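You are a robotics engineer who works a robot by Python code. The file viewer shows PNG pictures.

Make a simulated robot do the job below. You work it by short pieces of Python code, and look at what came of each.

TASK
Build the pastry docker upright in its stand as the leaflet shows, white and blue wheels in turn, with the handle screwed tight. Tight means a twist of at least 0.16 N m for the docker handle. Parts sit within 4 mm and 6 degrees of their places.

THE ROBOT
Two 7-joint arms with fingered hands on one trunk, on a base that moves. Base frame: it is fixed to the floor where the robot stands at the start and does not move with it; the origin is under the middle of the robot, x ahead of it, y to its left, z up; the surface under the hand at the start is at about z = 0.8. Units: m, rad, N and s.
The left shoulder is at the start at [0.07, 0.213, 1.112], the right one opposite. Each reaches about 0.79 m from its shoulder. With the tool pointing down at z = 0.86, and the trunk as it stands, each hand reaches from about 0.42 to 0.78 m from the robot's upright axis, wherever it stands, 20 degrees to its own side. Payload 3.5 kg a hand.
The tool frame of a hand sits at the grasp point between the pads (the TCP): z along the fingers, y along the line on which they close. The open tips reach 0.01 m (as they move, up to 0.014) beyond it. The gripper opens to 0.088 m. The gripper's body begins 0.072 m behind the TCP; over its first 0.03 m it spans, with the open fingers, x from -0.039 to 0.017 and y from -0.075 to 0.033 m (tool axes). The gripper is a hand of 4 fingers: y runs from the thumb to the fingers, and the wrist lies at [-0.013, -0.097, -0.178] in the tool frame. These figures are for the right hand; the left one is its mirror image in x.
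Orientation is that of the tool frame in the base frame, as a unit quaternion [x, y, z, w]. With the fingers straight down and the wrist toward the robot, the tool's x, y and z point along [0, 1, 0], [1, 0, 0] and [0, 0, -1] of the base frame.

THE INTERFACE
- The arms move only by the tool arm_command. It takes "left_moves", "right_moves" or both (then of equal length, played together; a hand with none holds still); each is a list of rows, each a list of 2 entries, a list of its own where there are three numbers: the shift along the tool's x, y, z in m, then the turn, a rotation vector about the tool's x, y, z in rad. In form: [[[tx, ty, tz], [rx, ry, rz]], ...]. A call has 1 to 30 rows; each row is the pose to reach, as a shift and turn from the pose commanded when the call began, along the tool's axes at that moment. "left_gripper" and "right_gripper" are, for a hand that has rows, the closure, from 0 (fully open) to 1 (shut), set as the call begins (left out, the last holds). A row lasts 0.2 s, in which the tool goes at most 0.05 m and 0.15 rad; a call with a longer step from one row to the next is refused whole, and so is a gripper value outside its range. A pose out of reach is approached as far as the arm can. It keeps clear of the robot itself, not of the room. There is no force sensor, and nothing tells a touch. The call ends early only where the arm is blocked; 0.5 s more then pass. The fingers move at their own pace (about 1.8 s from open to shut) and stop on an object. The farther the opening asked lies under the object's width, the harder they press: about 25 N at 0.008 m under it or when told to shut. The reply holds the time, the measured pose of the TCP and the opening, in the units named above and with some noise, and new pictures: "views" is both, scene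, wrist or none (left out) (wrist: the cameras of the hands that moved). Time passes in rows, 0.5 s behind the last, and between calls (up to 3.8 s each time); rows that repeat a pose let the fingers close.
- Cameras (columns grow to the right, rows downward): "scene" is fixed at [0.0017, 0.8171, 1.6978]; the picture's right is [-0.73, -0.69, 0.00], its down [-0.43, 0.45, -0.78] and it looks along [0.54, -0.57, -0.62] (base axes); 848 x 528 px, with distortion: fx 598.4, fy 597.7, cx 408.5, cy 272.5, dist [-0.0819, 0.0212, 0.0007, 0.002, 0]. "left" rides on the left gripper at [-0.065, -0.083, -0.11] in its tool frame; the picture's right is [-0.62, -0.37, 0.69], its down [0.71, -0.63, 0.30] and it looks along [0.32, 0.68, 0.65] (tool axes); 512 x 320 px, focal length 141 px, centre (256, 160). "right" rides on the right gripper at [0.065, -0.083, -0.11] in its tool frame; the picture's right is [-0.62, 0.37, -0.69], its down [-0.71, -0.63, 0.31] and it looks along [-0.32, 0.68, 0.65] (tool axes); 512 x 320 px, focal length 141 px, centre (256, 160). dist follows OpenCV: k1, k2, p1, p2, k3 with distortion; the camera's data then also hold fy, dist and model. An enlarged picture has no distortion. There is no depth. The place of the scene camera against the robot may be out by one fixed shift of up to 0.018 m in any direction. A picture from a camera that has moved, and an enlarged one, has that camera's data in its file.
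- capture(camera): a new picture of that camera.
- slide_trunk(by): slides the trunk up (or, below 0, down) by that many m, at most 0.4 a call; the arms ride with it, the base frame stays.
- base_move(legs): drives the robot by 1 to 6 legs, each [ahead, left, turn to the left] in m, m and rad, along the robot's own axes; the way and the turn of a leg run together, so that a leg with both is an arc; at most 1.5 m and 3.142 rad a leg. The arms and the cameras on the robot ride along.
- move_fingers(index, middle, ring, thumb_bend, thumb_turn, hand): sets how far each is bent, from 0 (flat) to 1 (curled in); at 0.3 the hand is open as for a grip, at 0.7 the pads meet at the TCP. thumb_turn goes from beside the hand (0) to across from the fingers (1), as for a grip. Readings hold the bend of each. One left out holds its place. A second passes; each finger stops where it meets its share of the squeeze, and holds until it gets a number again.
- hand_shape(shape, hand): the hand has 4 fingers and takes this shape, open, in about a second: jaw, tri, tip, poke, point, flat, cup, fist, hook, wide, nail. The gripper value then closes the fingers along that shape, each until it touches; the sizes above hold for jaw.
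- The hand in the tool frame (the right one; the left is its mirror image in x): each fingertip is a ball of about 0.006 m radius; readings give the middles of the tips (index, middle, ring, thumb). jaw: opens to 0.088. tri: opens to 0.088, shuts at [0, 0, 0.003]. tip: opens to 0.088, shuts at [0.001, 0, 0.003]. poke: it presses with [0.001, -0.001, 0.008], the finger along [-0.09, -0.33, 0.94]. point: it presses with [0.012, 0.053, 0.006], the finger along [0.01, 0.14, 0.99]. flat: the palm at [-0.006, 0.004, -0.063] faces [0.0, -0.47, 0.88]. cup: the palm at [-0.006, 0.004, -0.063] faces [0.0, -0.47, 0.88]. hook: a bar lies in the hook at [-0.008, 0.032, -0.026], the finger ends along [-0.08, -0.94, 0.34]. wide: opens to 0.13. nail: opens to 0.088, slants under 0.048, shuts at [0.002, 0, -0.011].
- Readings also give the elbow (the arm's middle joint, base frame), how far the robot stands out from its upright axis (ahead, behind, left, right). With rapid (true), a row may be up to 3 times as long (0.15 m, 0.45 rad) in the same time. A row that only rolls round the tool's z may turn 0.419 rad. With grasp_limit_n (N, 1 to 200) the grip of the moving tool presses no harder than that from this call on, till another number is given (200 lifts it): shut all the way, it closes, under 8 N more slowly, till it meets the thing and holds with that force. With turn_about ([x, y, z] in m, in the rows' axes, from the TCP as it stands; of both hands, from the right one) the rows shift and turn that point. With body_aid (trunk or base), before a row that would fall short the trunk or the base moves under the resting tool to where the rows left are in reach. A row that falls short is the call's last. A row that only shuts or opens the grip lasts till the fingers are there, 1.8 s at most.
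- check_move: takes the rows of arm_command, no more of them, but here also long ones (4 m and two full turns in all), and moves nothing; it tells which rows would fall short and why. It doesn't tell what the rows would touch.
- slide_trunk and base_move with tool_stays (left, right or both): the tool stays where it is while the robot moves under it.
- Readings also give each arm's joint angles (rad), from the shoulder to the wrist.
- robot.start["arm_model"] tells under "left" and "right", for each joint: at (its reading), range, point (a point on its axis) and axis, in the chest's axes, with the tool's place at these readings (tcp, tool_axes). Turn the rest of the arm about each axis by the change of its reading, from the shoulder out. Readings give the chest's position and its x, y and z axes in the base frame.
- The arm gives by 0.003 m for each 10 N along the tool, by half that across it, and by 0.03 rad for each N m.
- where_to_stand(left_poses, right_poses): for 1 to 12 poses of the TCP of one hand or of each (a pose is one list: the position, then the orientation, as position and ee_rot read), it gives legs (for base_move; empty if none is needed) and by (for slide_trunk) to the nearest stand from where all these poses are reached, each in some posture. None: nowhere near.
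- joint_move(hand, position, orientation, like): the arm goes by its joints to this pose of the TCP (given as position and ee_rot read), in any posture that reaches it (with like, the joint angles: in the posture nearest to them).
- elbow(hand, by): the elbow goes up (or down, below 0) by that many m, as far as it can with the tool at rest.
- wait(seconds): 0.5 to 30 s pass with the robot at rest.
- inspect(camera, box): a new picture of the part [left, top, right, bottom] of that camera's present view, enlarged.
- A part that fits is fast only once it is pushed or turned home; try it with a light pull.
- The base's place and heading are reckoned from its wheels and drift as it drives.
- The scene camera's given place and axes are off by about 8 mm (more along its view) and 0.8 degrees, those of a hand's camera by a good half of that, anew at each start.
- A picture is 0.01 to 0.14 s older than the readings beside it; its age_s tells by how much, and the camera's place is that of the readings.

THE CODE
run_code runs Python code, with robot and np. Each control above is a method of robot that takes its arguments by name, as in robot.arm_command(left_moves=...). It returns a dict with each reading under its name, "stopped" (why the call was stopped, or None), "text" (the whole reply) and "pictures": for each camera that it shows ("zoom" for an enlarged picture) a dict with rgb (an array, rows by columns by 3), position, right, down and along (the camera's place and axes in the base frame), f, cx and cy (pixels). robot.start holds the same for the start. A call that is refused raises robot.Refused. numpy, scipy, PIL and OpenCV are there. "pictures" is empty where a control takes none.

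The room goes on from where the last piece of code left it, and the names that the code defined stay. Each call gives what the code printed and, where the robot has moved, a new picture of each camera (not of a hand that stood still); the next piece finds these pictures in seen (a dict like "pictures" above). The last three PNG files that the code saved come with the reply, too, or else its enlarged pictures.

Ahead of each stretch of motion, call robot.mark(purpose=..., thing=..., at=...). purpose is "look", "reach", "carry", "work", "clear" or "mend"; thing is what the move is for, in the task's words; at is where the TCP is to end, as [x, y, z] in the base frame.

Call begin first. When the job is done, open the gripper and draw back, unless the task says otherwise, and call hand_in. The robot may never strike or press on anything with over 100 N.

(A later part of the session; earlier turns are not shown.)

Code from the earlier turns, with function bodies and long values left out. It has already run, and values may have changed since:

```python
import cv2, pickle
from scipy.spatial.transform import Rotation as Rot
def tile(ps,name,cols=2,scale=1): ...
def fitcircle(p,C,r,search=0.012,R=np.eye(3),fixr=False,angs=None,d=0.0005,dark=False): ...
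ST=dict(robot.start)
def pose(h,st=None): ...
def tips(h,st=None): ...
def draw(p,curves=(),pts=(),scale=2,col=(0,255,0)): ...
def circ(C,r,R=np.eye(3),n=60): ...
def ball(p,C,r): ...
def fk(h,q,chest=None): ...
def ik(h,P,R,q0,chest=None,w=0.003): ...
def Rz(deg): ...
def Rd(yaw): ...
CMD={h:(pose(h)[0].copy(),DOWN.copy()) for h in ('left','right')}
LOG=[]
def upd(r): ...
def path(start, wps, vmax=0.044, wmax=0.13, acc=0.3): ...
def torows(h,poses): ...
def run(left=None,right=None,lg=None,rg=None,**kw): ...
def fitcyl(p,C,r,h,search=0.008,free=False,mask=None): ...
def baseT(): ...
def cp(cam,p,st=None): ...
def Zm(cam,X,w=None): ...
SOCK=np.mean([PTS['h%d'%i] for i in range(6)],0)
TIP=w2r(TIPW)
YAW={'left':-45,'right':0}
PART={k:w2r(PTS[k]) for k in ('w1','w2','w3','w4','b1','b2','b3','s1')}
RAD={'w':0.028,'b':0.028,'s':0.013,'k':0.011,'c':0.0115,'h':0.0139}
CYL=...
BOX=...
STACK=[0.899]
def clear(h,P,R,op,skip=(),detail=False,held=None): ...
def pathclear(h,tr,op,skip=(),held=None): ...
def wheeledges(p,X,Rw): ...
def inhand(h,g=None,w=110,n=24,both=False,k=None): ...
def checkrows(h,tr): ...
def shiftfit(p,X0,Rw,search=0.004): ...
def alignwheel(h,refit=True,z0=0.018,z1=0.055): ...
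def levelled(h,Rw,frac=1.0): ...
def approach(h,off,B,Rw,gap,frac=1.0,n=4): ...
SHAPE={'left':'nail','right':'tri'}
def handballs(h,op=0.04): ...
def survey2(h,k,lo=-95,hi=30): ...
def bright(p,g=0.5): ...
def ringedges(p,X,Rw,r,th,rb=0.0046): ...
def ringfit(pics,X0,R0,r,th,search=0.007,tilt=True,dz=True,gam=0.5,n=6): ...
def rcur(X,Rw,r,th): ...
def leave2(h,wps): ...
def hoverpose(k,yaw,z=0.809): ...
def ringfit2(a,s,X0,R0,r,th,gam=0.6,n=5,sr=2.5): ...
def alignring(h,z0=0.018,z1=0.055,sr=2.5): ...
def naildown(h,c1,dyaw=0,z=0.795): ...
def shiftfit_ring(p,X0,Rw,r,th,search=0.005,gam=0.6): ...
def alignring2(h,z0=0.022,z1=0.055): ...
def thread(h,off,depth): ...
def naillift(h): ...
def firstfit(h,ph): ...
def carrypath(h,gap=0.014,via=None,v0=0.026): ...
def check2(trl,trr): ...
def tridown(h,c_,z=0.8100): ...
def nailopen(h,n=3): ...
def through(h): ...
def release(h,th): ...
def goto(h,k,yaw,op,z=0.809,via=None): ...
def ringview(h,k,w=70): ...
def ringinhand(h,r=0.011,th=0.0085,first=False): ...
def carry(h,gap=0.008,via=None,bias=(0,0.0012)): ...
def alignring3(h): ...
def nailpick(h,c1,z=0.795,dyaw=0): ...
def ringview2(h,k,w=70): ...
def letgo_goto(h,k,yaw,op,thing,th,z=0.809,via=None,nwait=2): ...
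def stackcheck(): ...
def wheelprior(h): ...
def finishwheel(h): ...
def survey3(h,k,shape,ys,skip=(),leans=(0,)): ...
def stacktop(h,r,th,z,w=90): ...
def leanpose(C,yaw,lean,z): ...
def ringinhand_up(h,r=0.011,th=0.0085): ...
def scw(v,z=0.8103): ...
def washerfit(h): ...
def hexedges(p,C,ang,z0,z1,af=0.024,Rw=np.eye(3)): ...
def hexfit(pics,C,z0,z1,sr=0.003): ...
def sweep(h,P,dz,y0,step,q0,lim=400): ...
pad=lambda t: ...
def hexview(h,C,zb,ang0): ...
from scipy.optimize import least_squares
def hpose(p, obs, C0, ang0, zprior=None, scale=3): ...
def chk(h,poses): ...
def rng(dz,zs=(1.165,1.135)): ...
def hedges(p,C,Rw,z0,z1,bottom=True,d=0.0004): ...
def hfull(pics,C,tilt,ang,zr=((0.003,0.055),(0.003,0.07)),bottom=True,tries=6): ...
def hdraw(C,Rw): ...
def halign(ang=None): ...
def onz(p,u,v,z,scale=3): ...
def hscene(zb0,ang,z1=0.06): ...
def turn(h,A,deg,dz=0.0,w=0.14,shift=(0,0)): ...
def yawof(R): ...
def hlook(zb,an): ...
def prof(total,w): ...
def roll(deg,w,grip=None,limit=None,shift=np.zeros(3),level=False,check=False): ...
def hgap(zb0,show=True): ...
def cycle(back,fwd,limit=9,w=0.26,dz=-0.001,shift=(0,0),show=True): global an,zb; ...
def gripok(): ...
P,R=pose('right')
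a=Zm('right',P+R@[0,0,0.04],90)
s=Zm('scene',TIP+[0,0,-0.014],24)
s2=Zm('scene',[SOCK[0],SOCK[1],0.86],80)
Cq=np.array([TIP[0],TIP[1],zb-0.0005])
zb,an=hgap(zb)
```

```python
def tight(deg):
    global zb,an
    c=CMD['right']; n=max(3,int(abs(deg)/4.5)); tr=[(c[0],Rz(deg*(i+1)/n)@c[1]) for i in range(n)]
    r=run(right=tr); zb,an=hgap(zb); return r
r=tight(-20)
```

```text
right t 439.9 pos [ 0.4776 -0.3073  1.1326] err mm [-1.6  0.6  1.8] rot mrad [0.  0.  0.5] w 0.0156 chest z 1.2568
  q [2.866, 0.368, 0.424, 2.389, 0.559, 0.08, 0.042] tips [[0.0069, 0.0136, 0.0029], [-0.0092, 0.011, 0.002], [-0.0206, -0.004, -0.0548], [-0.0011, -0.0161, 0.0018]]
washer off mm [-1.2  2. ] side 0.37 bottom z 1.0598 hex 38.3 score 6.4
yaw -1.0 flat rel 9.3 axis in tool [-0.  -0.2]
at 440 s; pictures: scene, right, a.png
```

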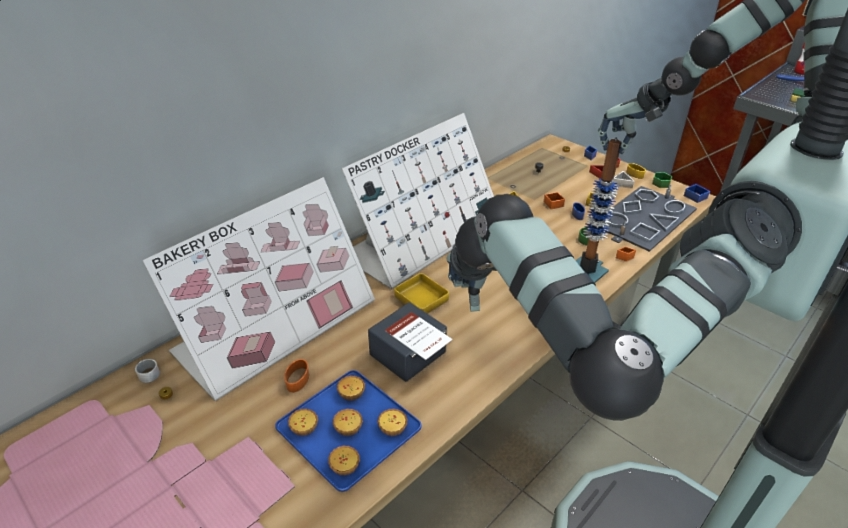

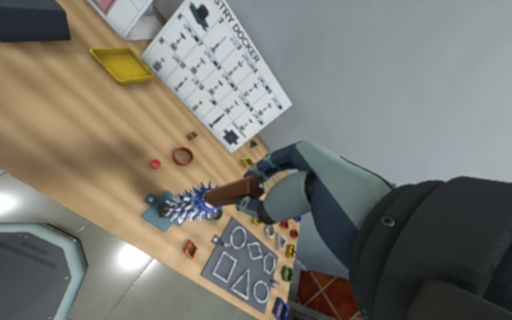

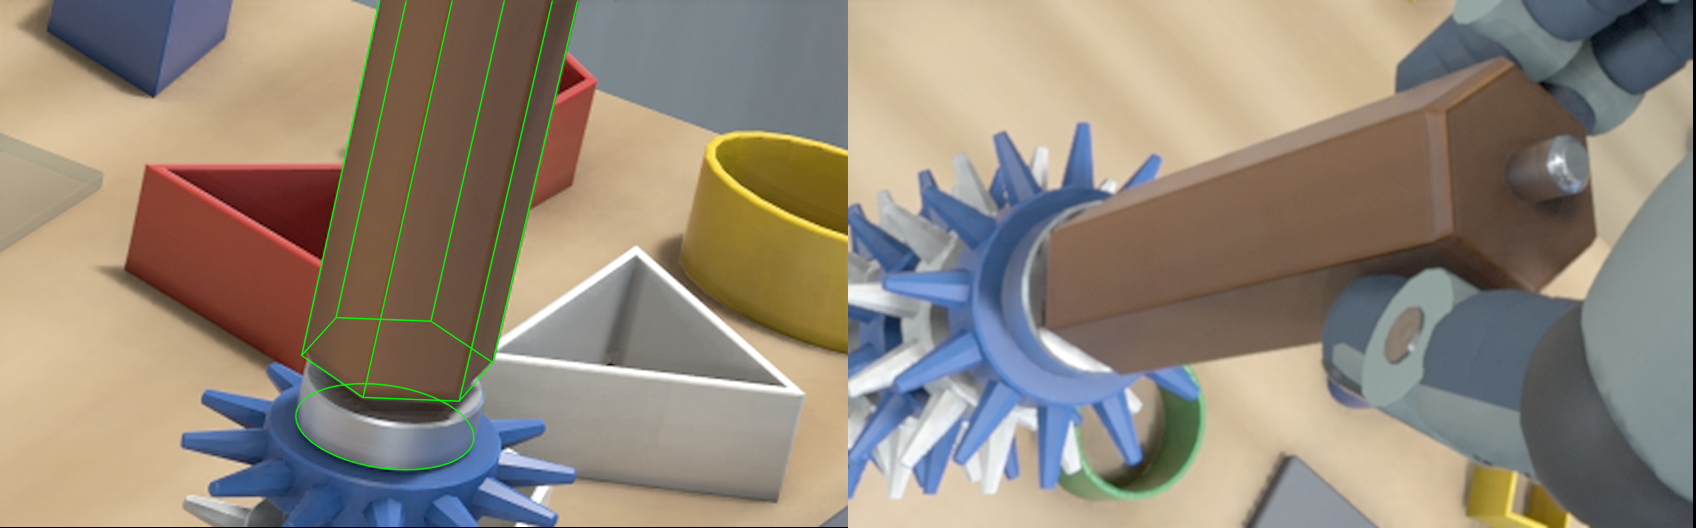

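```python
def snap(h='right'):
    p=robot.capture(camera=h)['pictures'][h]; return cp(h,p)
def camdelta(p0,p1):
    # small motion of a hand camera between two pictures, from the table, in base axes (mrad, mm)
    g0=cv2.cvtColor(np.asarray(p0['rgb']),cv2.COLOR_RGB2GRAY); g1=cv2.cvtColor(np.asarray(p1['rgb']),cv2.COLOR_RGB2GRAY)
    f=cv2.goodFeaturesToTrack(g0,500,0.01,5); q,st,err=cv2.calcOpticalFlowPyrLK(g0,g1,f,None,winSize=(15,15),maxLevel=2)
    f=f[st[:,0]>0,0]; q=q[st[:,0]>0,0]; o=np.array(p0['position']); M=np.array([p0['right'],p0['down'],p0['along']])
    d=np.c_[(f-[p0['cx'],p0['cy']])/p0['f'],np.ones(len(f))]@M; tt=(0.805-o[2])/np.where(d[:,2]<-1e-3,d[:,2],-1e-3); X=o+d*tt[:,None]
    t2=(0.80-o[0])/np.where(d[:,0]>1e-3,d[:,0],1e-3); X=np.where((X[:,0]>0.8)[:,None],o+d*np.minimum(t2,3)[:,None],X)
    X=np.where((X[:,0]<0.39)[:,None],o+d*np.minimum(-o[2]/np.where(d[:,2]<-1e-3,d[:,2],-1e-3),3)[:,None],X)
    keep=~((f[:,0]>150)&(f[:,1]>130)&(f[:,1]<235))&~((f[:,0]>280)&(f[:,1]>130)); X=X[keep]; q=q[keep]
    def res(v):
        Y=(X-o-v[3:]*1e-3)@Rot.from_rotvec(v[:3]*1e-3).as_matrix()@M.T
        return np.concatenate([(Y[:,:2]/Y[:,2:]*p0['f']+[p0['cx'],p0['cy']]-q).ravel(),v[3:]*0.02])
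    s=least_squares(res,np.zeros(6),loss='soft_l1',f_scale=0.1); return np.round(s.x,2),len(X),round(float(np.median(np.abs(s.fun))),3)
pA=snap(); pA2=snap(); print('noise',camdelta(pA,pA2))
r=tight(-10); pB=snap(); print(camdelta(pA,pB),'commanded',np.radians(-10)*1e3)
```

```text
noise (array([ 0.47,  1.19,  0.51,  0.47, -0.33,  0.33]), 228, 0.2)
right t 440.9 pos [ 0.478  -0.3073  1.1327] err mm [-1.2  0.6  1.9] rot mrad [-4.4 -1.   6.6] w 0.0148 chest z 1.2568
  q [2.859, 0.264, 0.461, 2.382, 0.627, 0.054, 0.279] tips [[0.0068, 0.0148, 0.0039], [-0.0071, 0.0103, 0.0026], [-0.0202, -0.0033, -0.0549], [-0.0015, -0.0153, 0.002]]
washer off mm [-0.4  3.9] side 1.18 bottom z 1.0599 hex 39.5 score 6.2
yaw -10.6 flat rel 20.1 axis in tool [ 0.1 -0.7]
(array([ 64.93, -43.63,  -9.68, -34.94, -32.73,  15.79]), 199, 6.569) commanded -174.53292519943295
at 441 s; pictures: scene, right, a.png
```

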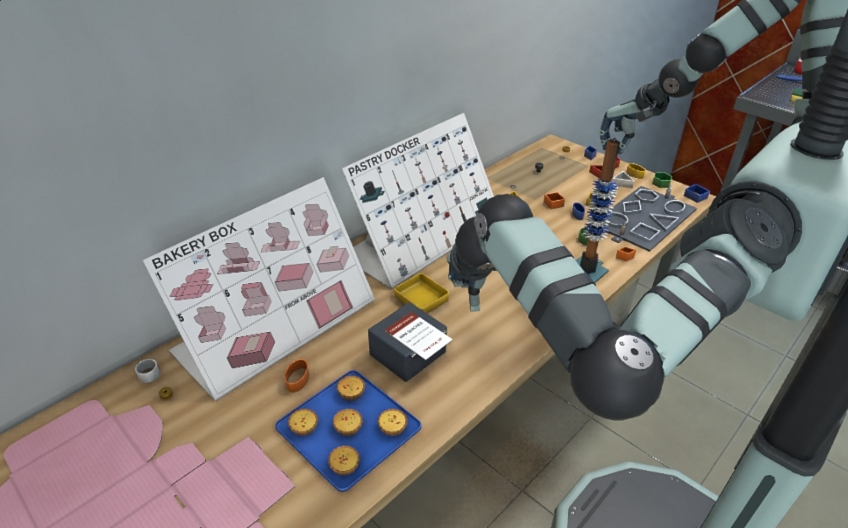

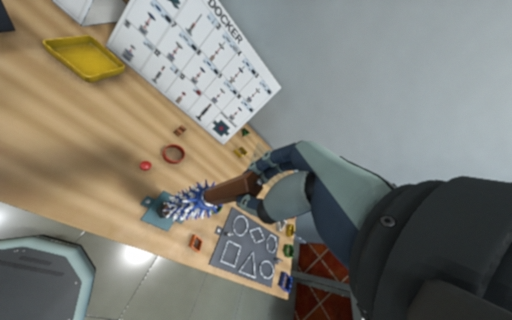

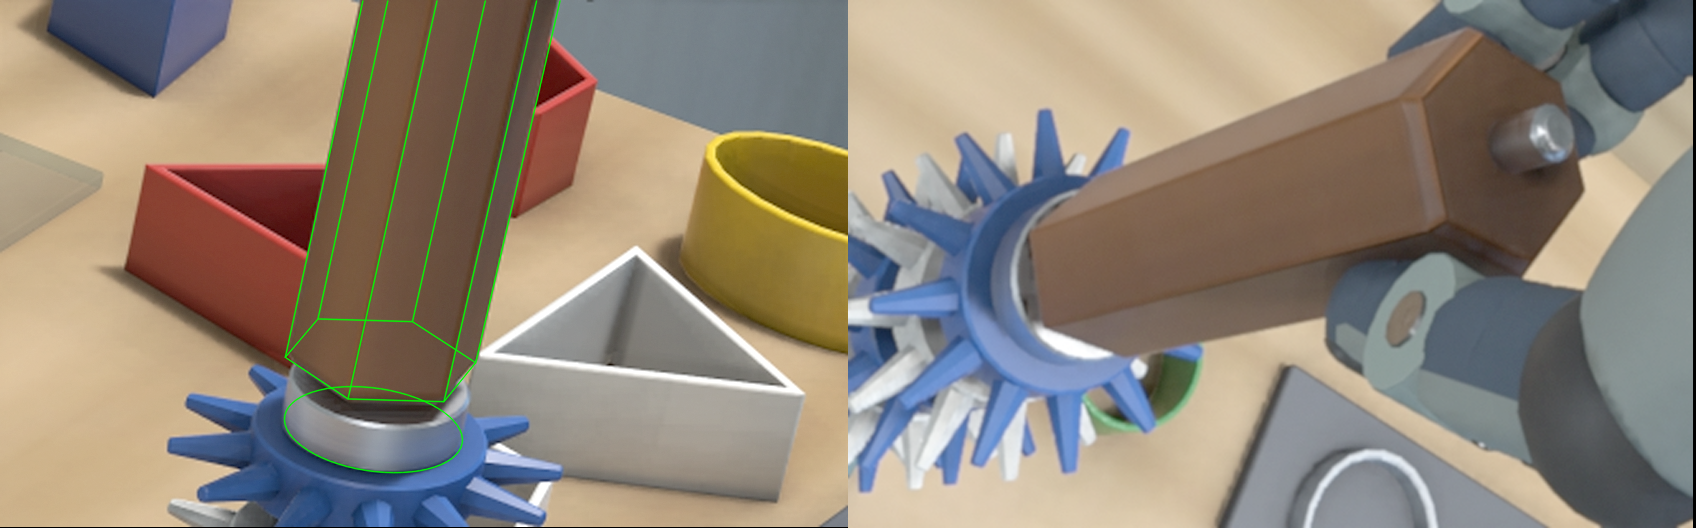

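```python
def snapavg(n=6):
    ps=[snap() for _ in range(n)]; p=dict(ps[0]); p['rgb']=np.mean([np.asarray(q['rgb']).astype(float) for q in ps],0).round().astype(np.uint8); return p
pB=snapavg(); pB2=snapavg(); print('noise',camdelta(pB,pB2))
r=run(right=[CMD['right']],rg=0.5,grasp_limit_n=200)
pC=snapavg(); print('spring back',camdelta(pB,pC),camdelta(pB2,pC))
zb,an=hgap(zb)
```

```text
noise (array([ 0.01,  0.14,  0.11,  0.04, -0.05,  0.03]), 236, 0.027)
right t 442.4 pos [ 0.4783 -0.3071  1.1317] err mm [-0.9  0.8  0.9] rot mrad [-5.6  0.5  2.2] w 0.044 chest z 1.2568
  q [2.857, 0.262, 0.461, 2.382, 0.627, 0.052, 0.281] tips [[0.0067, 0.0278, 0.0039], [-0.0069, 0.0263, 0.003], [-0.0215, -0.0056, -0.0475], [0.0, -0.0286, 0.0027]]
spring back (array([ -1.4 ,   1.27, -16.09,   1.64,   0.58,  -0.64]), 235, 0.063) (array([ -1.22,   1.01, -16.28,   1.53,   0.6 ,  -0.71]), 232, 0.063)
washer off mm [-1.2  1.2] side 0.47 bottom z 1.0595 hex 39.8 score 6.4
yaw -10.9 flat rel 20.7 axis in tool [-0.1 -0.9]
at 442 s; pictures: scene, right, a.png
```

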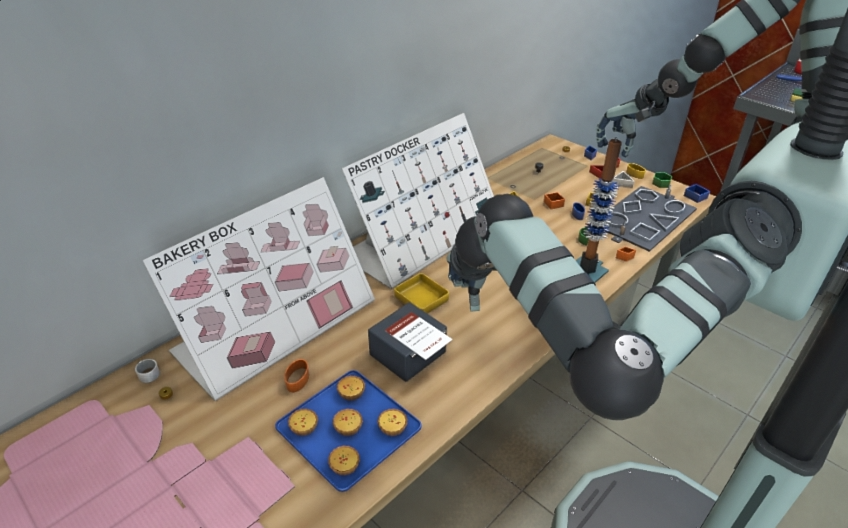

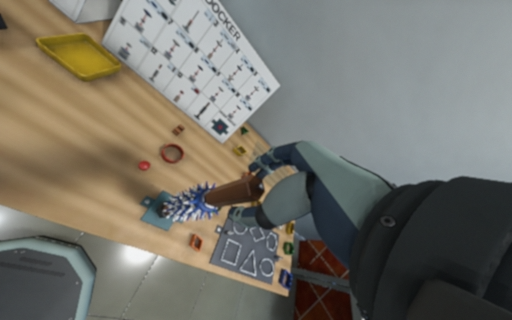

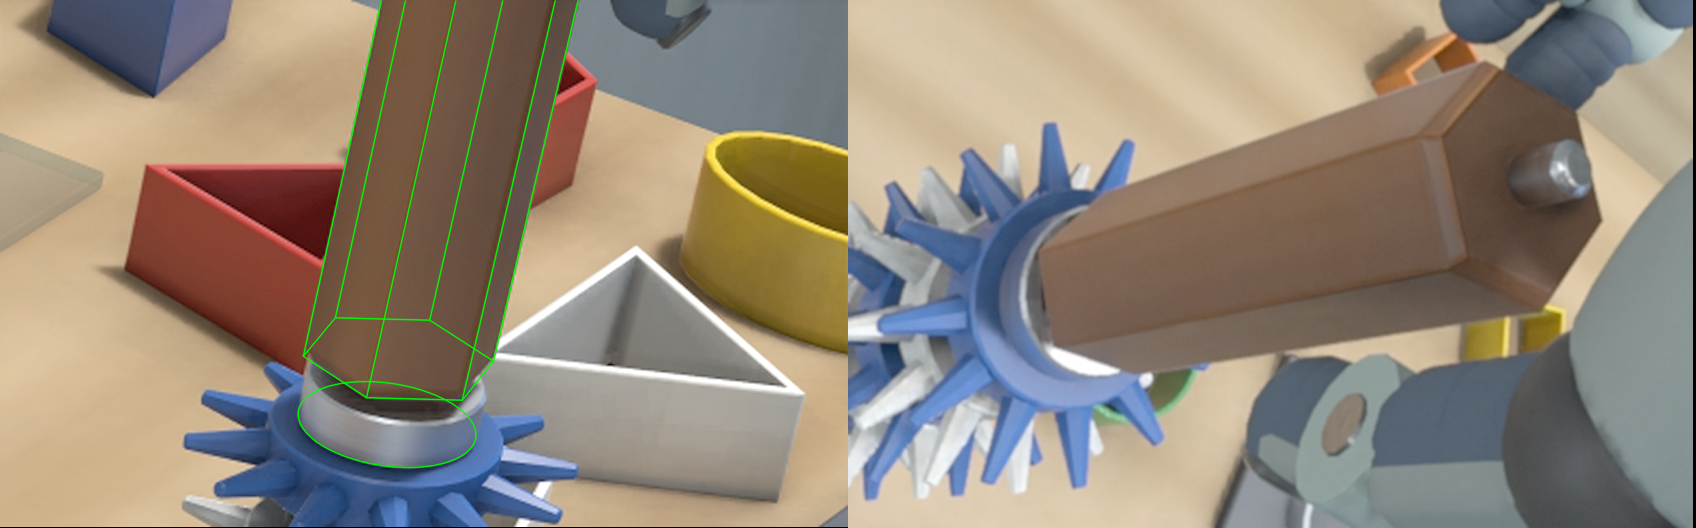

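```python
b0,Q0=baseT(); q=np.array(ST['right_joint angles'])
p_,R_,pts,axs=fk('right',q,[0.003,0,ST['chest position'][2]])
axs=axs@Q0.T; pts=pts@Q0.T+b0; p_=Q0@p_+b0; print(p_)
for i in range(7): print(i+1,np.round(axs[i],2),np.round(pts[i],3))
cam=np.array(pC['position']); obs=np.array([-1.3,1.14,-16.2,1.58,0.59,-0.67])
J=np.array([np.r_[axs[i],np.cross(axs[i],cam-pts[i])] for i in range(7)]).T
W=np.diag([1,1,1,5,5,5.]); lam=np.array([.3,.3,.3,.3,.05,.05,.05])
dq=np.linalg.lstsq(np.vstack([W@J,np.diag(lam)]),np.r_[W@obs,np.zeros(7)],rcond=None)[0]; print('joint spring-back mrad',np.round(dq,1),'resid',np.round(J@dq-obs,2))
print('torque share of each joint per N m about z',np.round(axs[:,2],2))
print('lever for a tool-x force',np.round([np.cross(p_-pts[i],pose('right')[1][:,0])@axs[i] for i in range(7)],3))
# gravity moments of a 1 kg hand with its centre 0.09 m behind the TCP
com=p_+pose('right')[1]@[0,-0.045,-0.1]; print('gravity N m',np.round([np.cross(com-pts[i],[0,0,-9.8])@axs[i] for i in range(7)],2))
```

```text
[ 0.4787 -0.3154  1.1351]
1 [-0.01 -1.    0.  ] [ 0.119 -0.276  1.257]
2 [ 0.96 -0.01 -0.28] [ 0.118 -0.343  1.257]
3 [ 0.26 -0.26  0.93] [ 0.141 -0.367  1.339]
4 [-0.35  0.87  0.35] [ 0.222 -0.409  1.527]
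5 [-0.83 -0.12 -0.54] [ 0.341 -0.3    1.372]
6 [ 0.03 -0.98  0.17] [ 0.381 -0.309  1.313]
7 [ 0.59 -0.12 -0.8 ] [ 0.413 -0.315  1.269]
joint spring-back mrad [-3.6 -6.1  4.  -1.3  9.6 -3.1 19.1] resid [ 0.29 -0.    0.2  -0.04 -0.12  0.05]
torque share of each joint per N m about z [ 0.   -0.28  0.93  0.35 -0.54  0.17 -0.8 ]
lever for a tool-x force [ 0.019  0.018  0.361 -0.116 -0.264  0.055  0.03 ]
gravity N m [-3.1  -0.39 -0.91  2.16 -0.17 -0.52 -0.08]
at 442 s; pictures: none, as the robot has not moved
```

```python
z1=robot.inspect(camera='right',box=[185,85,265,135])['pictures']['zoom']
z2=robot.inspect(camera='scene',box=[385,205,485,267])['pictures']['zoom']
z3=Zm('right',PART['cap'],40)
z4=Zm('scene',TIP+[0,0,0.075],48)
tile([draw(z1,[],[],1.65),draw(z2,[],[],1),draw(z3,[circ(PART['cap'],0.0115)],[],1.65),draw(z4,[],[],1)],'a.png')
```

```text
at 442 s; pictures: a.png
```

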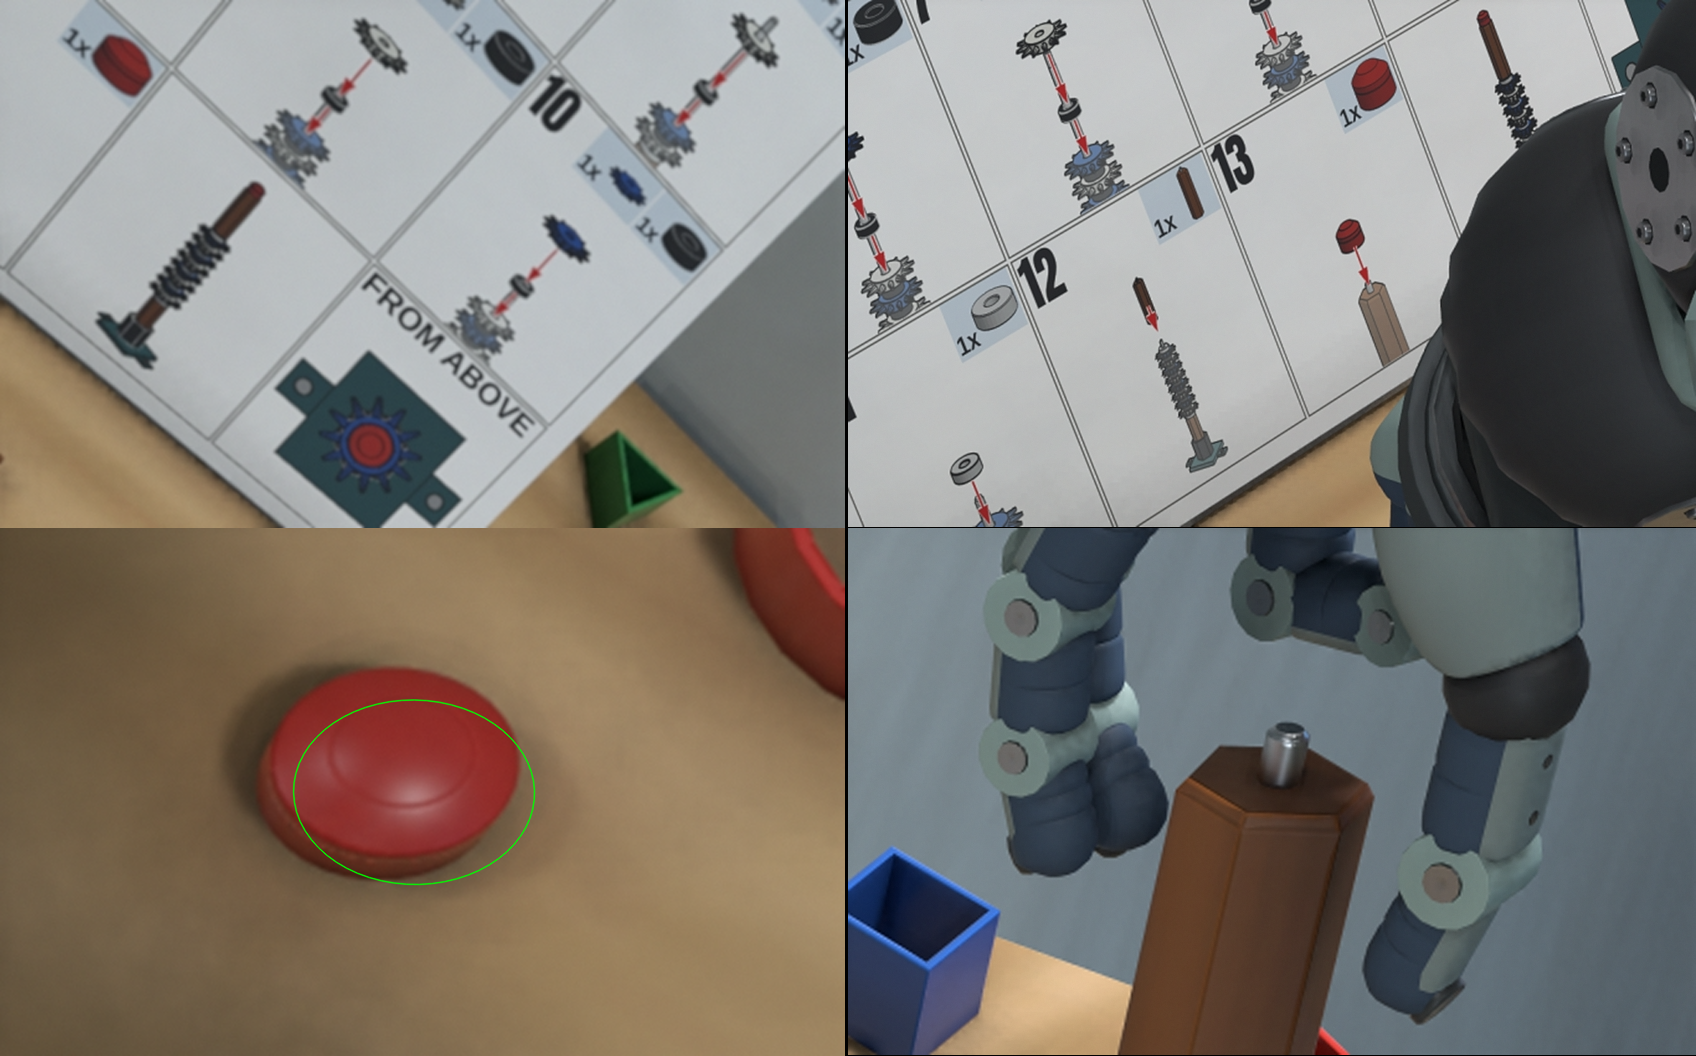

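```python
print(CYL,BOX,YAW,RAD)
last=None
for L_ in LOG:
    for h in('left','right'):
        if h+'_position' in L_ and L_[h+'_position'][2]<0.83 and L_['time_s']>120:
            key=(h,round(L_[h+'_position'][0],2),round(L_[h+'_position'][1],2))
            if key!=last: print(L_['time_s'],h,L_[h+'_position'],round(yawof(Rot.from_quat(L_[h+'_ee_rot']).as_matrix())),L_[h+'_elbow'],L_[h+'_shape'],L_['chest position'])
            last=key
```

```text
{'red': (0.615, -0.237, 0.03, 0.827), 'green': (0.545, -0.428, 0.026, 0.827), 'rest': (0.7, -0.207, 0.028, 0.817), 'oval': (0.712, 0.4, 0.036, 0.827), 'ysq': (0.622, -0.605, 0.027, 0.827), 'osq': (0.7, -0.52, 0.034, 0.827), 'whex': (0.622, -0.705, 0.031, 0.827), 'rtri': (0.7, -0.765, 0.035, 0.827), 'bov': (0.615, -0.52, 0.026, 0.827), 'sock': (np.float64(0.4776059352528815), np.float64(-0.30729534707146505), 0.022, 0.849), 'h1': (np.float64(0.4776059352528815), np.float64(-0.30729534707146505), 0.014, 0.899), 'rod': (np.float64(0.4776059352528815), np.float64(-0.30729534707146505), 0.004, 1.071), 'knob': (0.85, -0.645, 0.012, 0.83), 'pin': (0.48, -0.51, 0.007, 0.855)} {'disp': (0.546, 0.658, 0.133, 0.248, 0.8, 0.872), 'label': (0.513, 0.55, 0.148, 0.228, 0.868, 0.874), 'tray': (0.65, 0.768, -0.008, 0.092, 0.8, 0.826), 'tarts': (0.455, 0.66, 0.3, 0.505, 0.8, 0.828)} {'left': -42, 'right': 40} {'w': 0.028, 'b': 0.028, 's': 0.013, 'k': 0.011, 'c': 0.0115, 'h': 0.0139}
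122.2 left [0.4521, -0.0951, 0.8099] -44 [0.4012, 0.1423, 1.2351] nail [0.0507, -0.1253, 1.1622]
125.1 left [0.4558, -0.0971, 0.7964] -44 [0.4054, 0.1421, 1.2199] nail [0.0506, -0.1269, 1.1616]
134.3 right [0.6874, -0.6503, 0.8097] -20 [0.3537, -0.5054, 1.1179] tri [0.0509, -0.1278, 1.1613]
144.2 left [0.7046, 0.2986, 0.8113] 33 [0.3898, 0.2079, 1.1692] nail [0.0517, -0.1261, 1.1619]
145.1 left [0.7053, 0.3015, 0.8094] 33 [0.3886, 0.2095, 1.1668] nail [0.0517, -0.126, 1.1619]
146.4 left [0.7036, 0.3003, 0.7979] 33 [0.3931, 0.2061, 1.1592] nail [0.0514, -0.1263, 1.1619]
165.2 left [0.5913, -0.1502, 0.8102] -10 [0.4026, 0.0209, 1.2206] nail [0.0518, -0.1273, 1.1604]
180.4 left [0.5278, -0.0993, 0.8085] -2 [0.4012, 0.0357, 1.2415] nail [0.0518, -0.1282, 1.1611]
195.1 left [0.6037, -0.0953, 0.8069] -17 [0.4086, 0.0899, 1.2195] nail [0.0514, -0.1275, 1.1614]
210.1 left [0.4706, -0.1831, 0.8081] -37 [0.4039, 0.0417, 1.2311] nail [0.051, -0.129, 1.1618]
211.2 left [0.4692, -0.1851, 0.7976] -37 [0.4063, 0.0379, 1.2237] nail [0.0489, -0.1279, 1.1629]
212.7 left [0.4688, -0.185, 0.7956] -37 [0.4082, 0.0425, 1.2203] nail [0.051, -0.1276, 1.1628]
226.1 left [0.5994, -0.0515, 0.8083] 43 [0.3984, -0.0048, 1.2069] nail [0.0517, -0.1279, 1.1607]
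242.9 left [0.4549, -0.0214, 0.8096] -60 [0.3588, 0.2585, 1.206] nail [0.0511, -0.1261, 1.1607]
244.2 left [0.4558, -0.0216, 0.7965] -60 [0.361, 0.2572, 1.1973] nail [0.0497, -0.1276, 1.1616]
259.1 left [0.6002, -0.007, 0.811] -72 [0.3921, 0.1966, 1.1915] nail [0.051, -0.1276, 1.1605]
260.3 left [0.6033, -0.0047, 0.7962] -72 [0.3958, 0.1934, 1.1814] nail [0.0509, -0.1276, 1.1605]
275.0 left [0.6808, -0.1093, 0.8094] -15 [0.4163, 0.0591, 1.1826] nail [0.0527, -0.1277, 1.1624]
290.7 left [0.5917, 0.1034, 0.8117] -20 [0.3703, 0.2253, 1.2239] nail [0.0513, -0.1271, 1.161]
309.1 left [0.7167, 0.1656, 0.8123] -46 [0.3923, 0.1898, 1.1074] nail [0.0518, -0.1268, 1.1625]
310.1 left [0.7156, 0.1617, 0.7971] -45 [0.3957, 0.1822, 1.0937] nail [0.0509, -0.1271, 1.1626]
327.5 left [0.4866, 0.1513, 0.8098] -80 [0.2255, 0.3617, 1.1557] nail [0.0509, -0.1257, 1.1561]
at 442 s; pictures: none, as the robot has not moved
```

```python
STACK[0]=1.057; CYL['rod']=(TIP[0],TIP[1],0.014,1.157)
def armclear(h,q):
    p_,R_,pts,axs=fk(h,q,[0.003,0,ST['chest position'][2]]); pts=pts@Q0.T+b0+[0,0.007,0]
    E,W_=pts[3],pts[5]; S_=pts[1]; d=[]
    for A_,B_,r0,r1 in ((E,W_,0.06,0.042),(S_,E,0.06,0.06)):
        t=np.linspace(0,1,30); X=A_+(B_-A_)*t[:,None]; rr=r0+(r1-r0)*t
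        for rad,zt in ((0.028,1.057),(0.014,1.165)):
            dr=np.hypot(*(X-TIP)[:,:2].T)-rad; dz=np.clip(X[:,2]-zt,0,None); d.append((np.hypot(np.clip(dr,0,None),dz)-rr).min())
    return min(d),E
rs=np.random.RandomState(1); G=np.array([0.5466,-0.2044,0.81]); chest=[0.003,0,ST['chest position'][2]]
for h,yaws in (('right',(-70,-45,-20,10)),('left',(-42,))):
  for yaw in yaws:
    out=[]
    for i in range(25):
        q0=np.array([1.9,0.1,0.9,1.6,0.8,0.2,0.5])+rs.randn(7)*0.45
        q,e1,e2=ik(h,Q0.T@(G-b0),Q0.T@Rd(yaw),q0,chest)
        if e1+0.2*e2<0.002: c_,E=armclear(h,q); out.append((round(float(E[2]),3),round(float(E[0]),2),round(float(E[1]),2),round(float(c_)*1e3)))
    out.sort(); old=SHAPE[h]; SHAPE[h]='tri'; print(h,yaw,'hand',clear(h,G,Rd(yaw),0.036,('cap',)),out[::max(1,len(out)//6)]); SHAPE[h]=old
```

```text
right -70 hand (np.float64(12.8), 'red') [(1.164, 0.37, -0.22, 59), (1.168, 0.38, -0.22, 61), (1.176, 0.38, -0.21, 64), (1.176, 0.38, -0.21, 65), (1.177, 0.38, -0.21, 64), (1.177, 0.38, -0.21, 65), (1.178, 0.38, -0.21, 64)]
right -45 hand (np.float64(4.7), 'red') [(1.152, 0.39, -0.3, 8), (1.181, 0.4, -0.28, 9), (1.198, 0.4, -0.27, 18), (1.203, 0.4, -0.26, 22), (1.21, 0.4, -0.25, 29), (1.229, 0.39, -0.22, 53), (1.232, 0.39, -0.22, 58)]
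right -20 hand (np.float64(4.7), 'red') [(1.184, 0.4, -0.35, -9), (1.204, 0.41, -0.33, -10), (1.219, 0.41, -0.31, -7), (1.227, 0.41, -0.3, -2), (1.239, 0.41, -0.28, 11), (1.253, 0.4, -0.25, 31), (1.261, 0.39, -0.22, 50)]
right 10 hand (np.float64(3.2), 'stack') [(1.224, 0.41, -0.39, -26), (1.238, 0.41, -0.37, -22), (1.249, 0.41, -0.35, -19), (1.256, 0.41, -0.34, -18), (1.261, 0.41, -0.32, -15), (1.275, 0.41, -0.27, 3), (1.277, 0.4, -0.24, 12)]
left -42 hand (np.float64(4.4), 'red') [(1.196, 0.41, 0.07, 114), (1.208, 0.42, 0.06, 114), (1.22, 0.42, 0.04, 114), (1.241, 0.41, 0.01, 114), (1.245, 0.41, 0.0, 114), (1.252, 0.4, -0.02, 114), (1.254, 0.4, -0.03, 114)]
at 442 s; pictures: none, as the robot has not moved
```

```python
survey3('left','cap','tri',[-80,-70,-60,-50,-42,0,15,25,35])
print(CMD['left'],pose('left'))
```

```text
left tri cap yaw -80 11.1 red ik 0.2
   left tri cap yaw -70 10.3 red ik 0.1
   left tri cap yaw -60 8.8 red ik 0.1
   left tri cap yaw -50 5.9 red ik 0.1
   left tri cap yaw -42 4.8 red ik 0.1
   left tri cap yaw 0 -6.2 stack ik 0.2
   left tri cap yaw 15 -34.4 stack ik 0.4
   left tri cap yaw 25 -33.5 stack ik 0.9
   left tri cap yaw 35 -14.9 stack ik 1.3
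(array([0.44  , 0.22  , 1.0688]), array([[ 0.6428,  0.766 ,  0.    ],
       [ 0.766 , -0.6428,  0.    ],
       [ 0.    ,  0.    , -1.    ]])) (array([0.4393, 0.2212, 1.0699]), array([[ 0.6455,  0.7638,  0.    ],
       [ 0.7638, -0.6455,  0.    ],
       [ 0.    ,  0.    , -1.    ]]))
at 442 s; pictures: none, as the robot has not moved
```

```python
cap=PART['cap']; cR=CMD['right']; cL=CMD['left']
trr=path(cR,[dict(p=cR[0]+[0,0,0.058],v=0.02,r=0.008),dict(p=[0.45,-0.42,1.19],R=Rd(25),v=0.035,r=0.05),dict(p=[0.43,-0.50,1.17],R=Rd(50),v=0.03)])
trl=path(cL,[dict(p=[0.535,-0.165,0.905],R=Rd(-60),v=0.044,r=0.05),dict(p=[cap[0],cap[1],0.868],R=Rd(-62),v=0.02,r=0.015),dict(p=[cap[0],cap[1],0.842],R=Rd(-62),v=0.012)])
SHAPE['left']='tri'
print(len(trr),len(trl),pathclear('right',trr[2:],0.044),pathclear('left',trl,0.05,skip=('cap',)))
print([ (round(float(p[2]),3),round(float(np.hypot(*(p-TIP)[:2])),3)) for p,_ in trr[:8]])
n=max(len(trr),len(trl)); pad=lambda t:list(t)+[t[-1]]*(n-len(t))
t=robot.check_move(left_moves=torows('left',pad(trl)),right_moves=torows('right',pad(trr)))['text']; print(t[:300])
if t.startswith('every'):
    robot.mark(purpose='reach',thing='red cap',at=[float(cap[0]),float(cap[1]),0.81])
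    upd(robot.hand_shape(shape='tri',hand='left'))
    r=run(left=trl,right=trr,lg=0.6,grasp_limit_n=200)
    P,R=pose('left'); a=Zm('left',cap,70)
    tile([draw(bright(a,0.7),[circ(cap-[0,0,0.004],0.0115),circ([cap[0],cap[1],0.8003],0.0115)],list(tips('left')),2.5)],'a.png',cols=1)
```

```text
14 17 ((np.float64(14.5), 'rod'), 0) ((np.float64(16.0), 'red'), 16)
[(1.138, 0.002), (1.156, 0.002), (1.176, 0.002), (1.189, 0.008), (1.189, 0.027), (1.189, 0.05), (1.19, 0.073), (1.189, 0.096)]
every row is in reach
left fingertips at the last pose, as now bent (base frame): [[0.557, -0.228, 0.853], [0.55, -0.198, 0.881], [0.561, -0.188, 0.889], [0.532, -0.179, 0.853]]
right fingertips at the last pose, as now bent (base frame): [[0.441, -0.474, 1.168], [0.452, -0.484, 1.169], [0.441, -0.5
left t 448.2 pos [ 0.5448 -0.2036  0.8425] err mm [-1.8  0.8  0.5] rot mrad [2.9 4.8 4.2] w 0.0343 chest z 1.2572
  q [1.398, 0.148, 1.093, 1.326, 0.401, 0.124, -1.489] tips [[-0.0072, 0.0225, 0.003], [0.007, 0.0235, 0.0029], [0.0208, -0.0064, -0.0461], [0.0008, -0.0243, 0.0022]]
right t 448.2 pos [ 0.4281 -0.5003  1.1721] err mm [-1.9 -0.3  2.1] rot mrad [2.6 1.2 0.2] w 0.0451 chest z 1.2572
  q [2.901, 1.491, 0.803, 1.89, 1.459, -0.543, -1.909] tips [[0.0067, 0.0278, 0.0039], [-0.0069, 0.0274, 0.003], [-0.0207, -0.0065, -0.0452], [0.0, -0.0286, 0.0027]]
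at 448 s; pictures: scene, right, left, a.png
```

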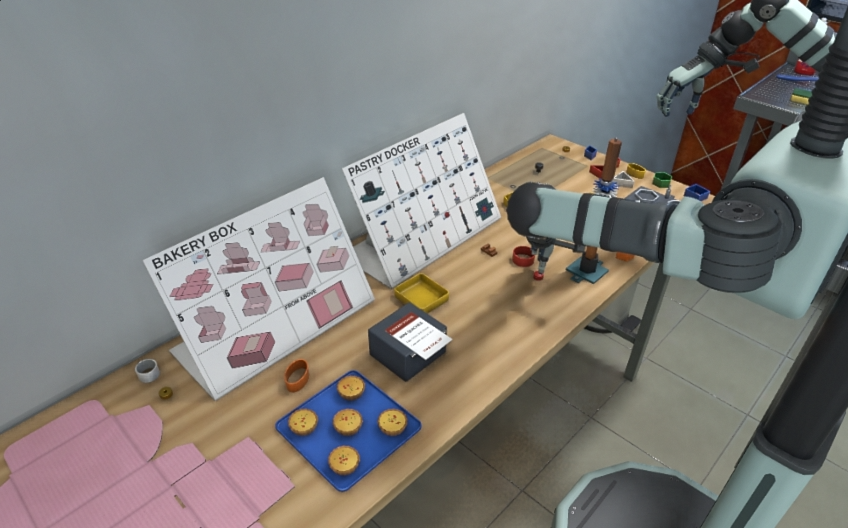

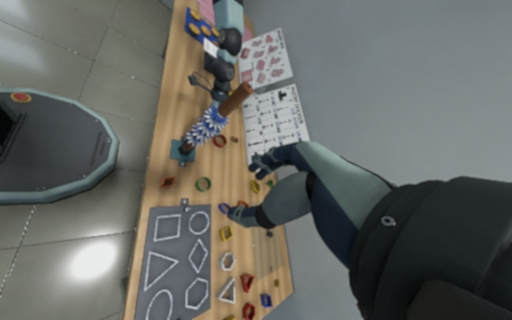

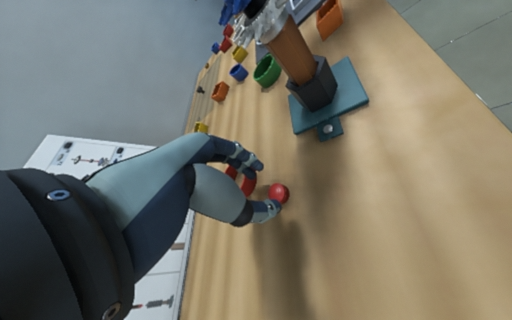

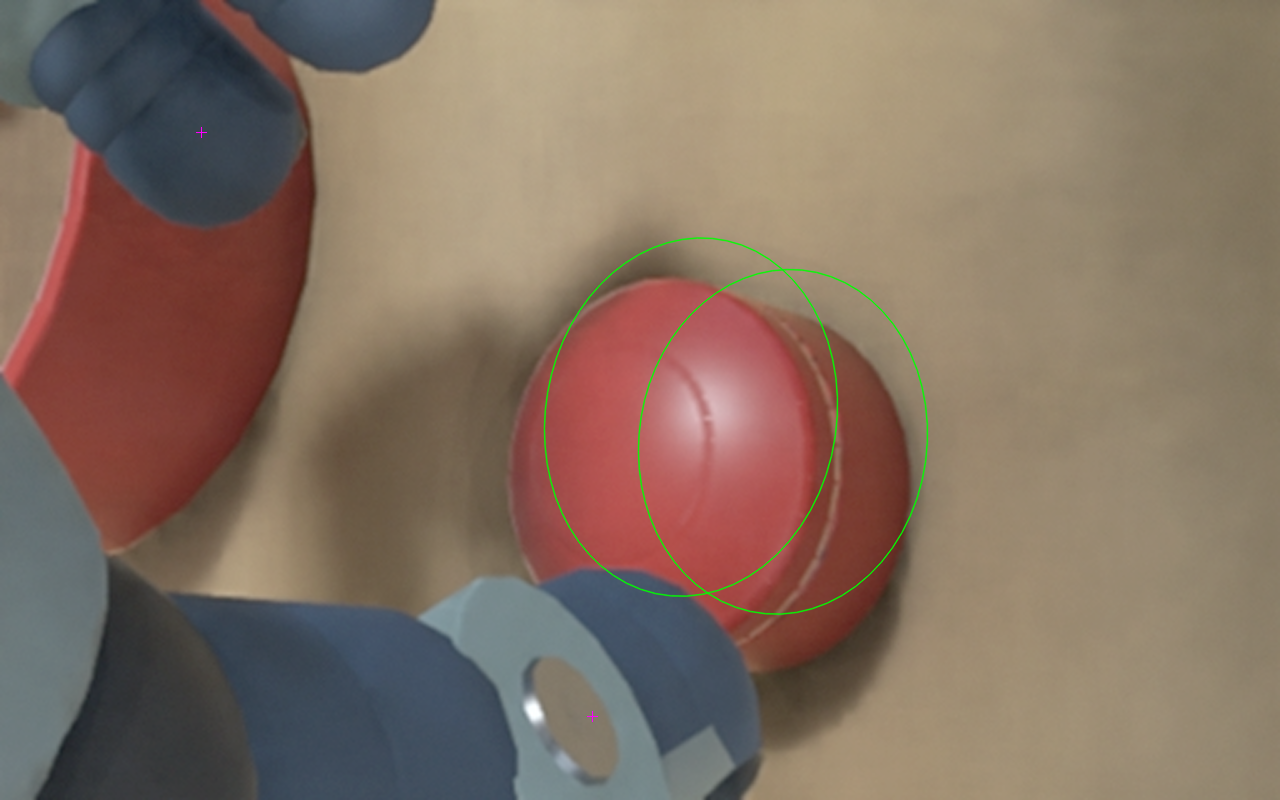

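```python
P,R=pose('left'); s=Zm('scene',cap+[0,0,0.005],48)
c1,r1,h1,sc1=fitcyl(a,np.array([cap[0],cap[1],0.8123]),0.0115,0.012,0.006); print('hand cyl',c1,r1,sc1)
u=a['position']-cap; az=np.degrees(np.arctan2(u[1],u[0])); print(az)
c2,r2,sc2=fitcircle(a,np.array([cap[0],cap[1],0.8003]),0.0115,0.006,angs=np.radians(az+np.linspace(-70,70,40))); print('hand bottom',c2,r2,sc2)
c3,r3,h3,sc3=fitcyl(s,np.array([cap[0],cap[1],0.8123]),0.0115,0.012,0.006); print('scene',c3,r3,sc3)
cur=lambda c,r:[circ([c[0],c[1],z],r) for z in (0.8003,0.8123)]
tile([draw(bright(a,0.7),cur(c2,r2),[],1.65),draw(bright(s,0.7),cur(c3,r3)+[ball(s,t,0.006) for t in tips('left')[[0,1,3]]],[],1)],'a.png')
print('in tool',R.T@(c2-P)*1e3,R.T@(c1-P)*1e3,R.T@(c3-P)*1e3)
```

```text
hand cyl [ 0.548  -0.2008  0.8123] 0.011874874913221091 5.956255725585308
156.788910322329
hand bottom [ 0.5481 -0.2014  0.8003] 0.011528179999558798 7.260438542010434
scene [ 0.5509 -0.1975  0.8123] 0.011223329695325558 5.925315552796083
in tool [ 4.0459 -0.202  42.1899] [ 4.246  -0.7951 30.192 ] [ 8.3829 -2.3367 30.1875]
at 448 s; pictures: a.png
```

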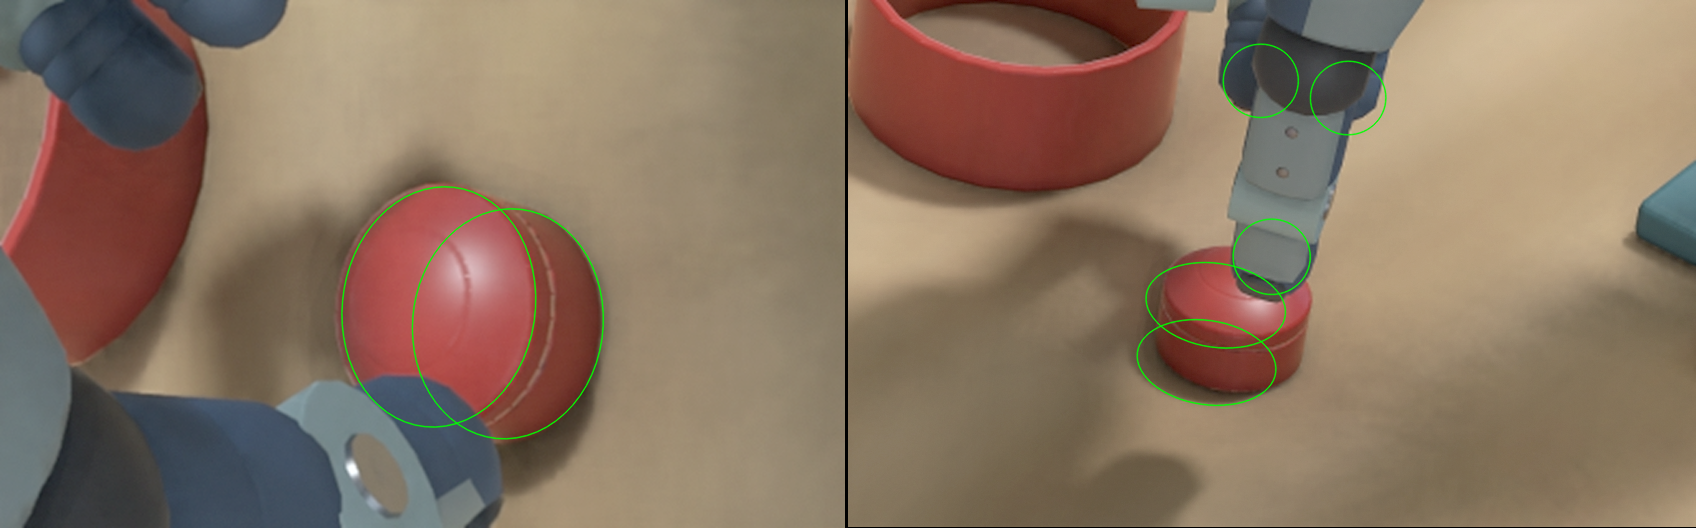

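```python
PART['cap']=np.array([0.5482,-0.2013,0.8153]); cap=PART['cap']
tr=tridown('left',cap,0.8103); print(len(tr),tr[-1][0],pathclear('left',tr,0.035,skip=('cap',)))
r=run(left=tr)
P,R=pose('left'); a=Zm('left',cap-[0,0,0.006],80); s=Zm('scene',cap+[0,0,0.0],48)
c2,r2,sc2=fitcircle(a,np.array([cap[0],cap[1],0.8123]),0.0115,0.004,fixr=True); print('top rim in tool',R.T@(c2-P)*1e3,sc2)
tile([draw(bright(a,0.7),cur(c2,0.0115)+[ball(a,t,0.006) for t in tips('left')[[0,1,3]]],[],1.65),draw(bright(s,0.7),[ball(s,t,0.006) for t in tips('left')[[0,1,3]]],[],1)],'a.png')
```

```text
5 [ 0.55   -0.2021  0.8103] ((np.float64(6.7), 'red'), 4)
left t 449.7 pos [ 0.5499 -0.2006  0.809 ] err mm [-0.1  1.5 -1.3] rot mrad [1.  4.4 2.2] w 0.0343 chest z 1.2565
  q [1.319, 0.122, 1.079, 1.22, 0.353, 0.096, -1.552] tips [[-0.0072, 0.0225, 0.003], [0.007, 0.0235, 0.0029], [0.0208, -0.0064, -0.0461], [0.0008, -0.0243, 0.0022]]
top rim in tool [-0.7425 -0.3858 -3.2964] 6.9307359634636
at 450 s; pictures: scene, left, a.png
```

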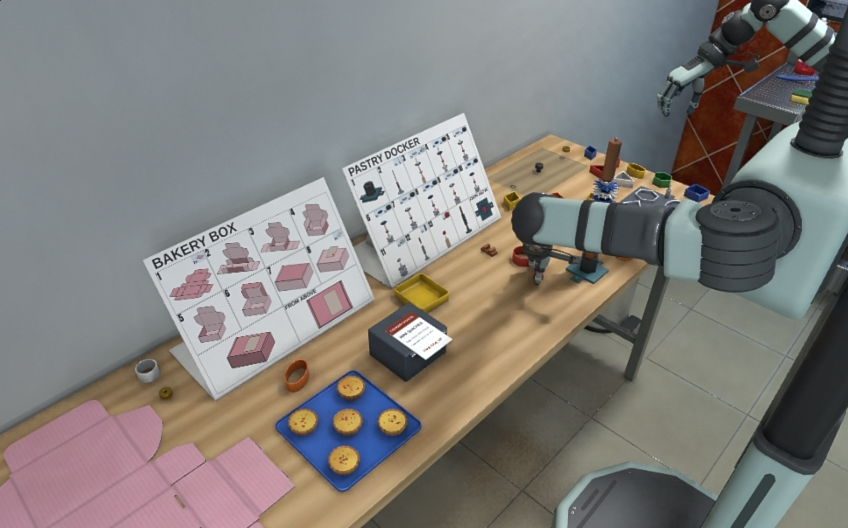

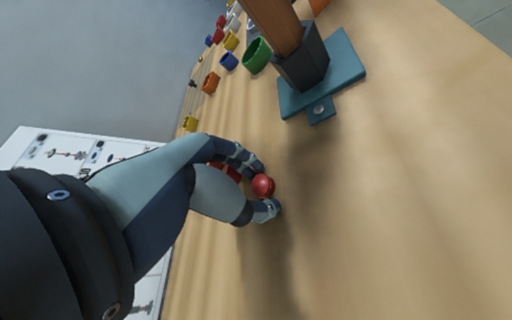

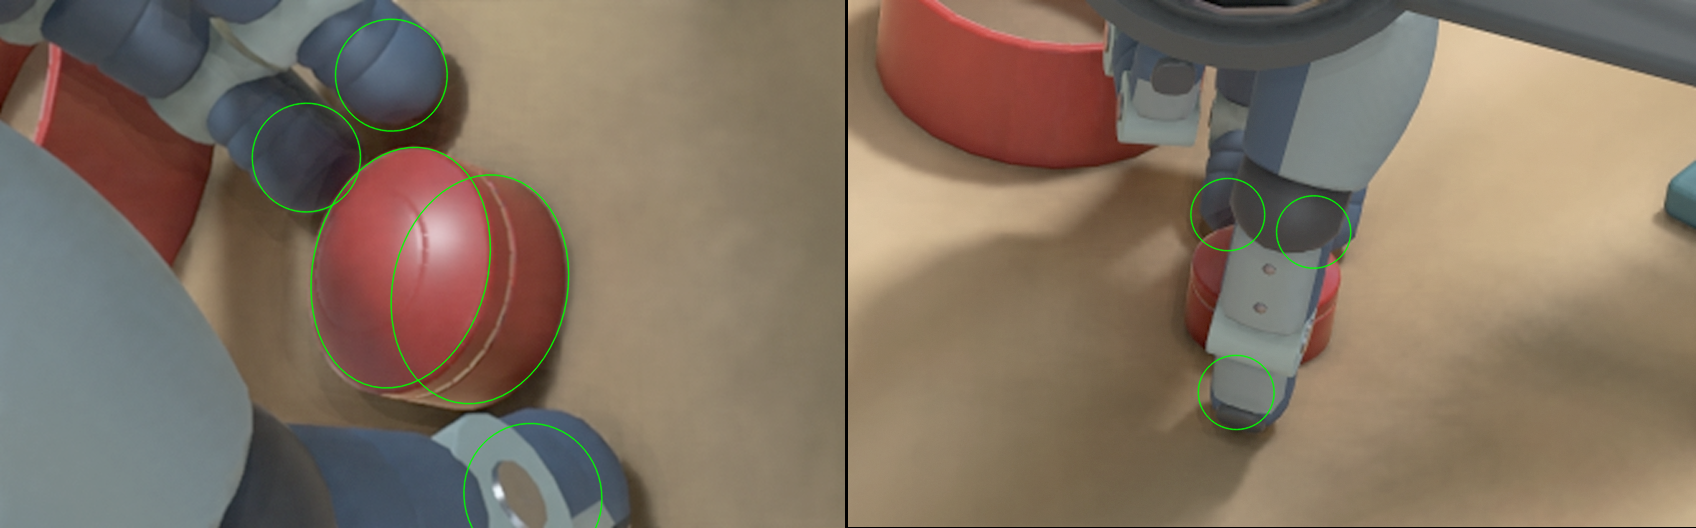

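```python
r=run(left=[CMD['left']],lg=1.0,grasp_limit_n=12)
P,R=pose('left'); a=Zm('left',cap-[0,0,0.006],80)
c2,r2,sc2=fitcircle(a,np.array([cap[0],cap[1],0.8123]),0.0115,0.004,fixr=True); print('top rim in tool',R.T@(c2-P)*1e3,sc2)
tile([draw(bright(a,0.7),cur(c2,0.0115)+[ball(a,t,0.006) for t in tips('left')[[0,1,3]]],[],2)],'a.png',cols=1)
```

```text
left t 450.6 pos [ 0.55   -0.2006  0.8094] err mm [ 0.   1.5 -0.9] rot mrad [1.  4.4 4.2] w 0.0182 chest z 1.2566
  q [1.319, 0.122, 1.079, 1.222, 0.354, 0.096, -1.55] tips [[-0.0071, 0.0163, 0.0025], [0.007, 0.0146, 0.0032], [0.0208, -0.0064, -0.0461], [-0.0007, -0.0168, 0.0032]]
top rim in tool [-1.0131  0.3389 -2.8976] 7.141523646389986
at 451 s; pictures: scene, left, a.png
```

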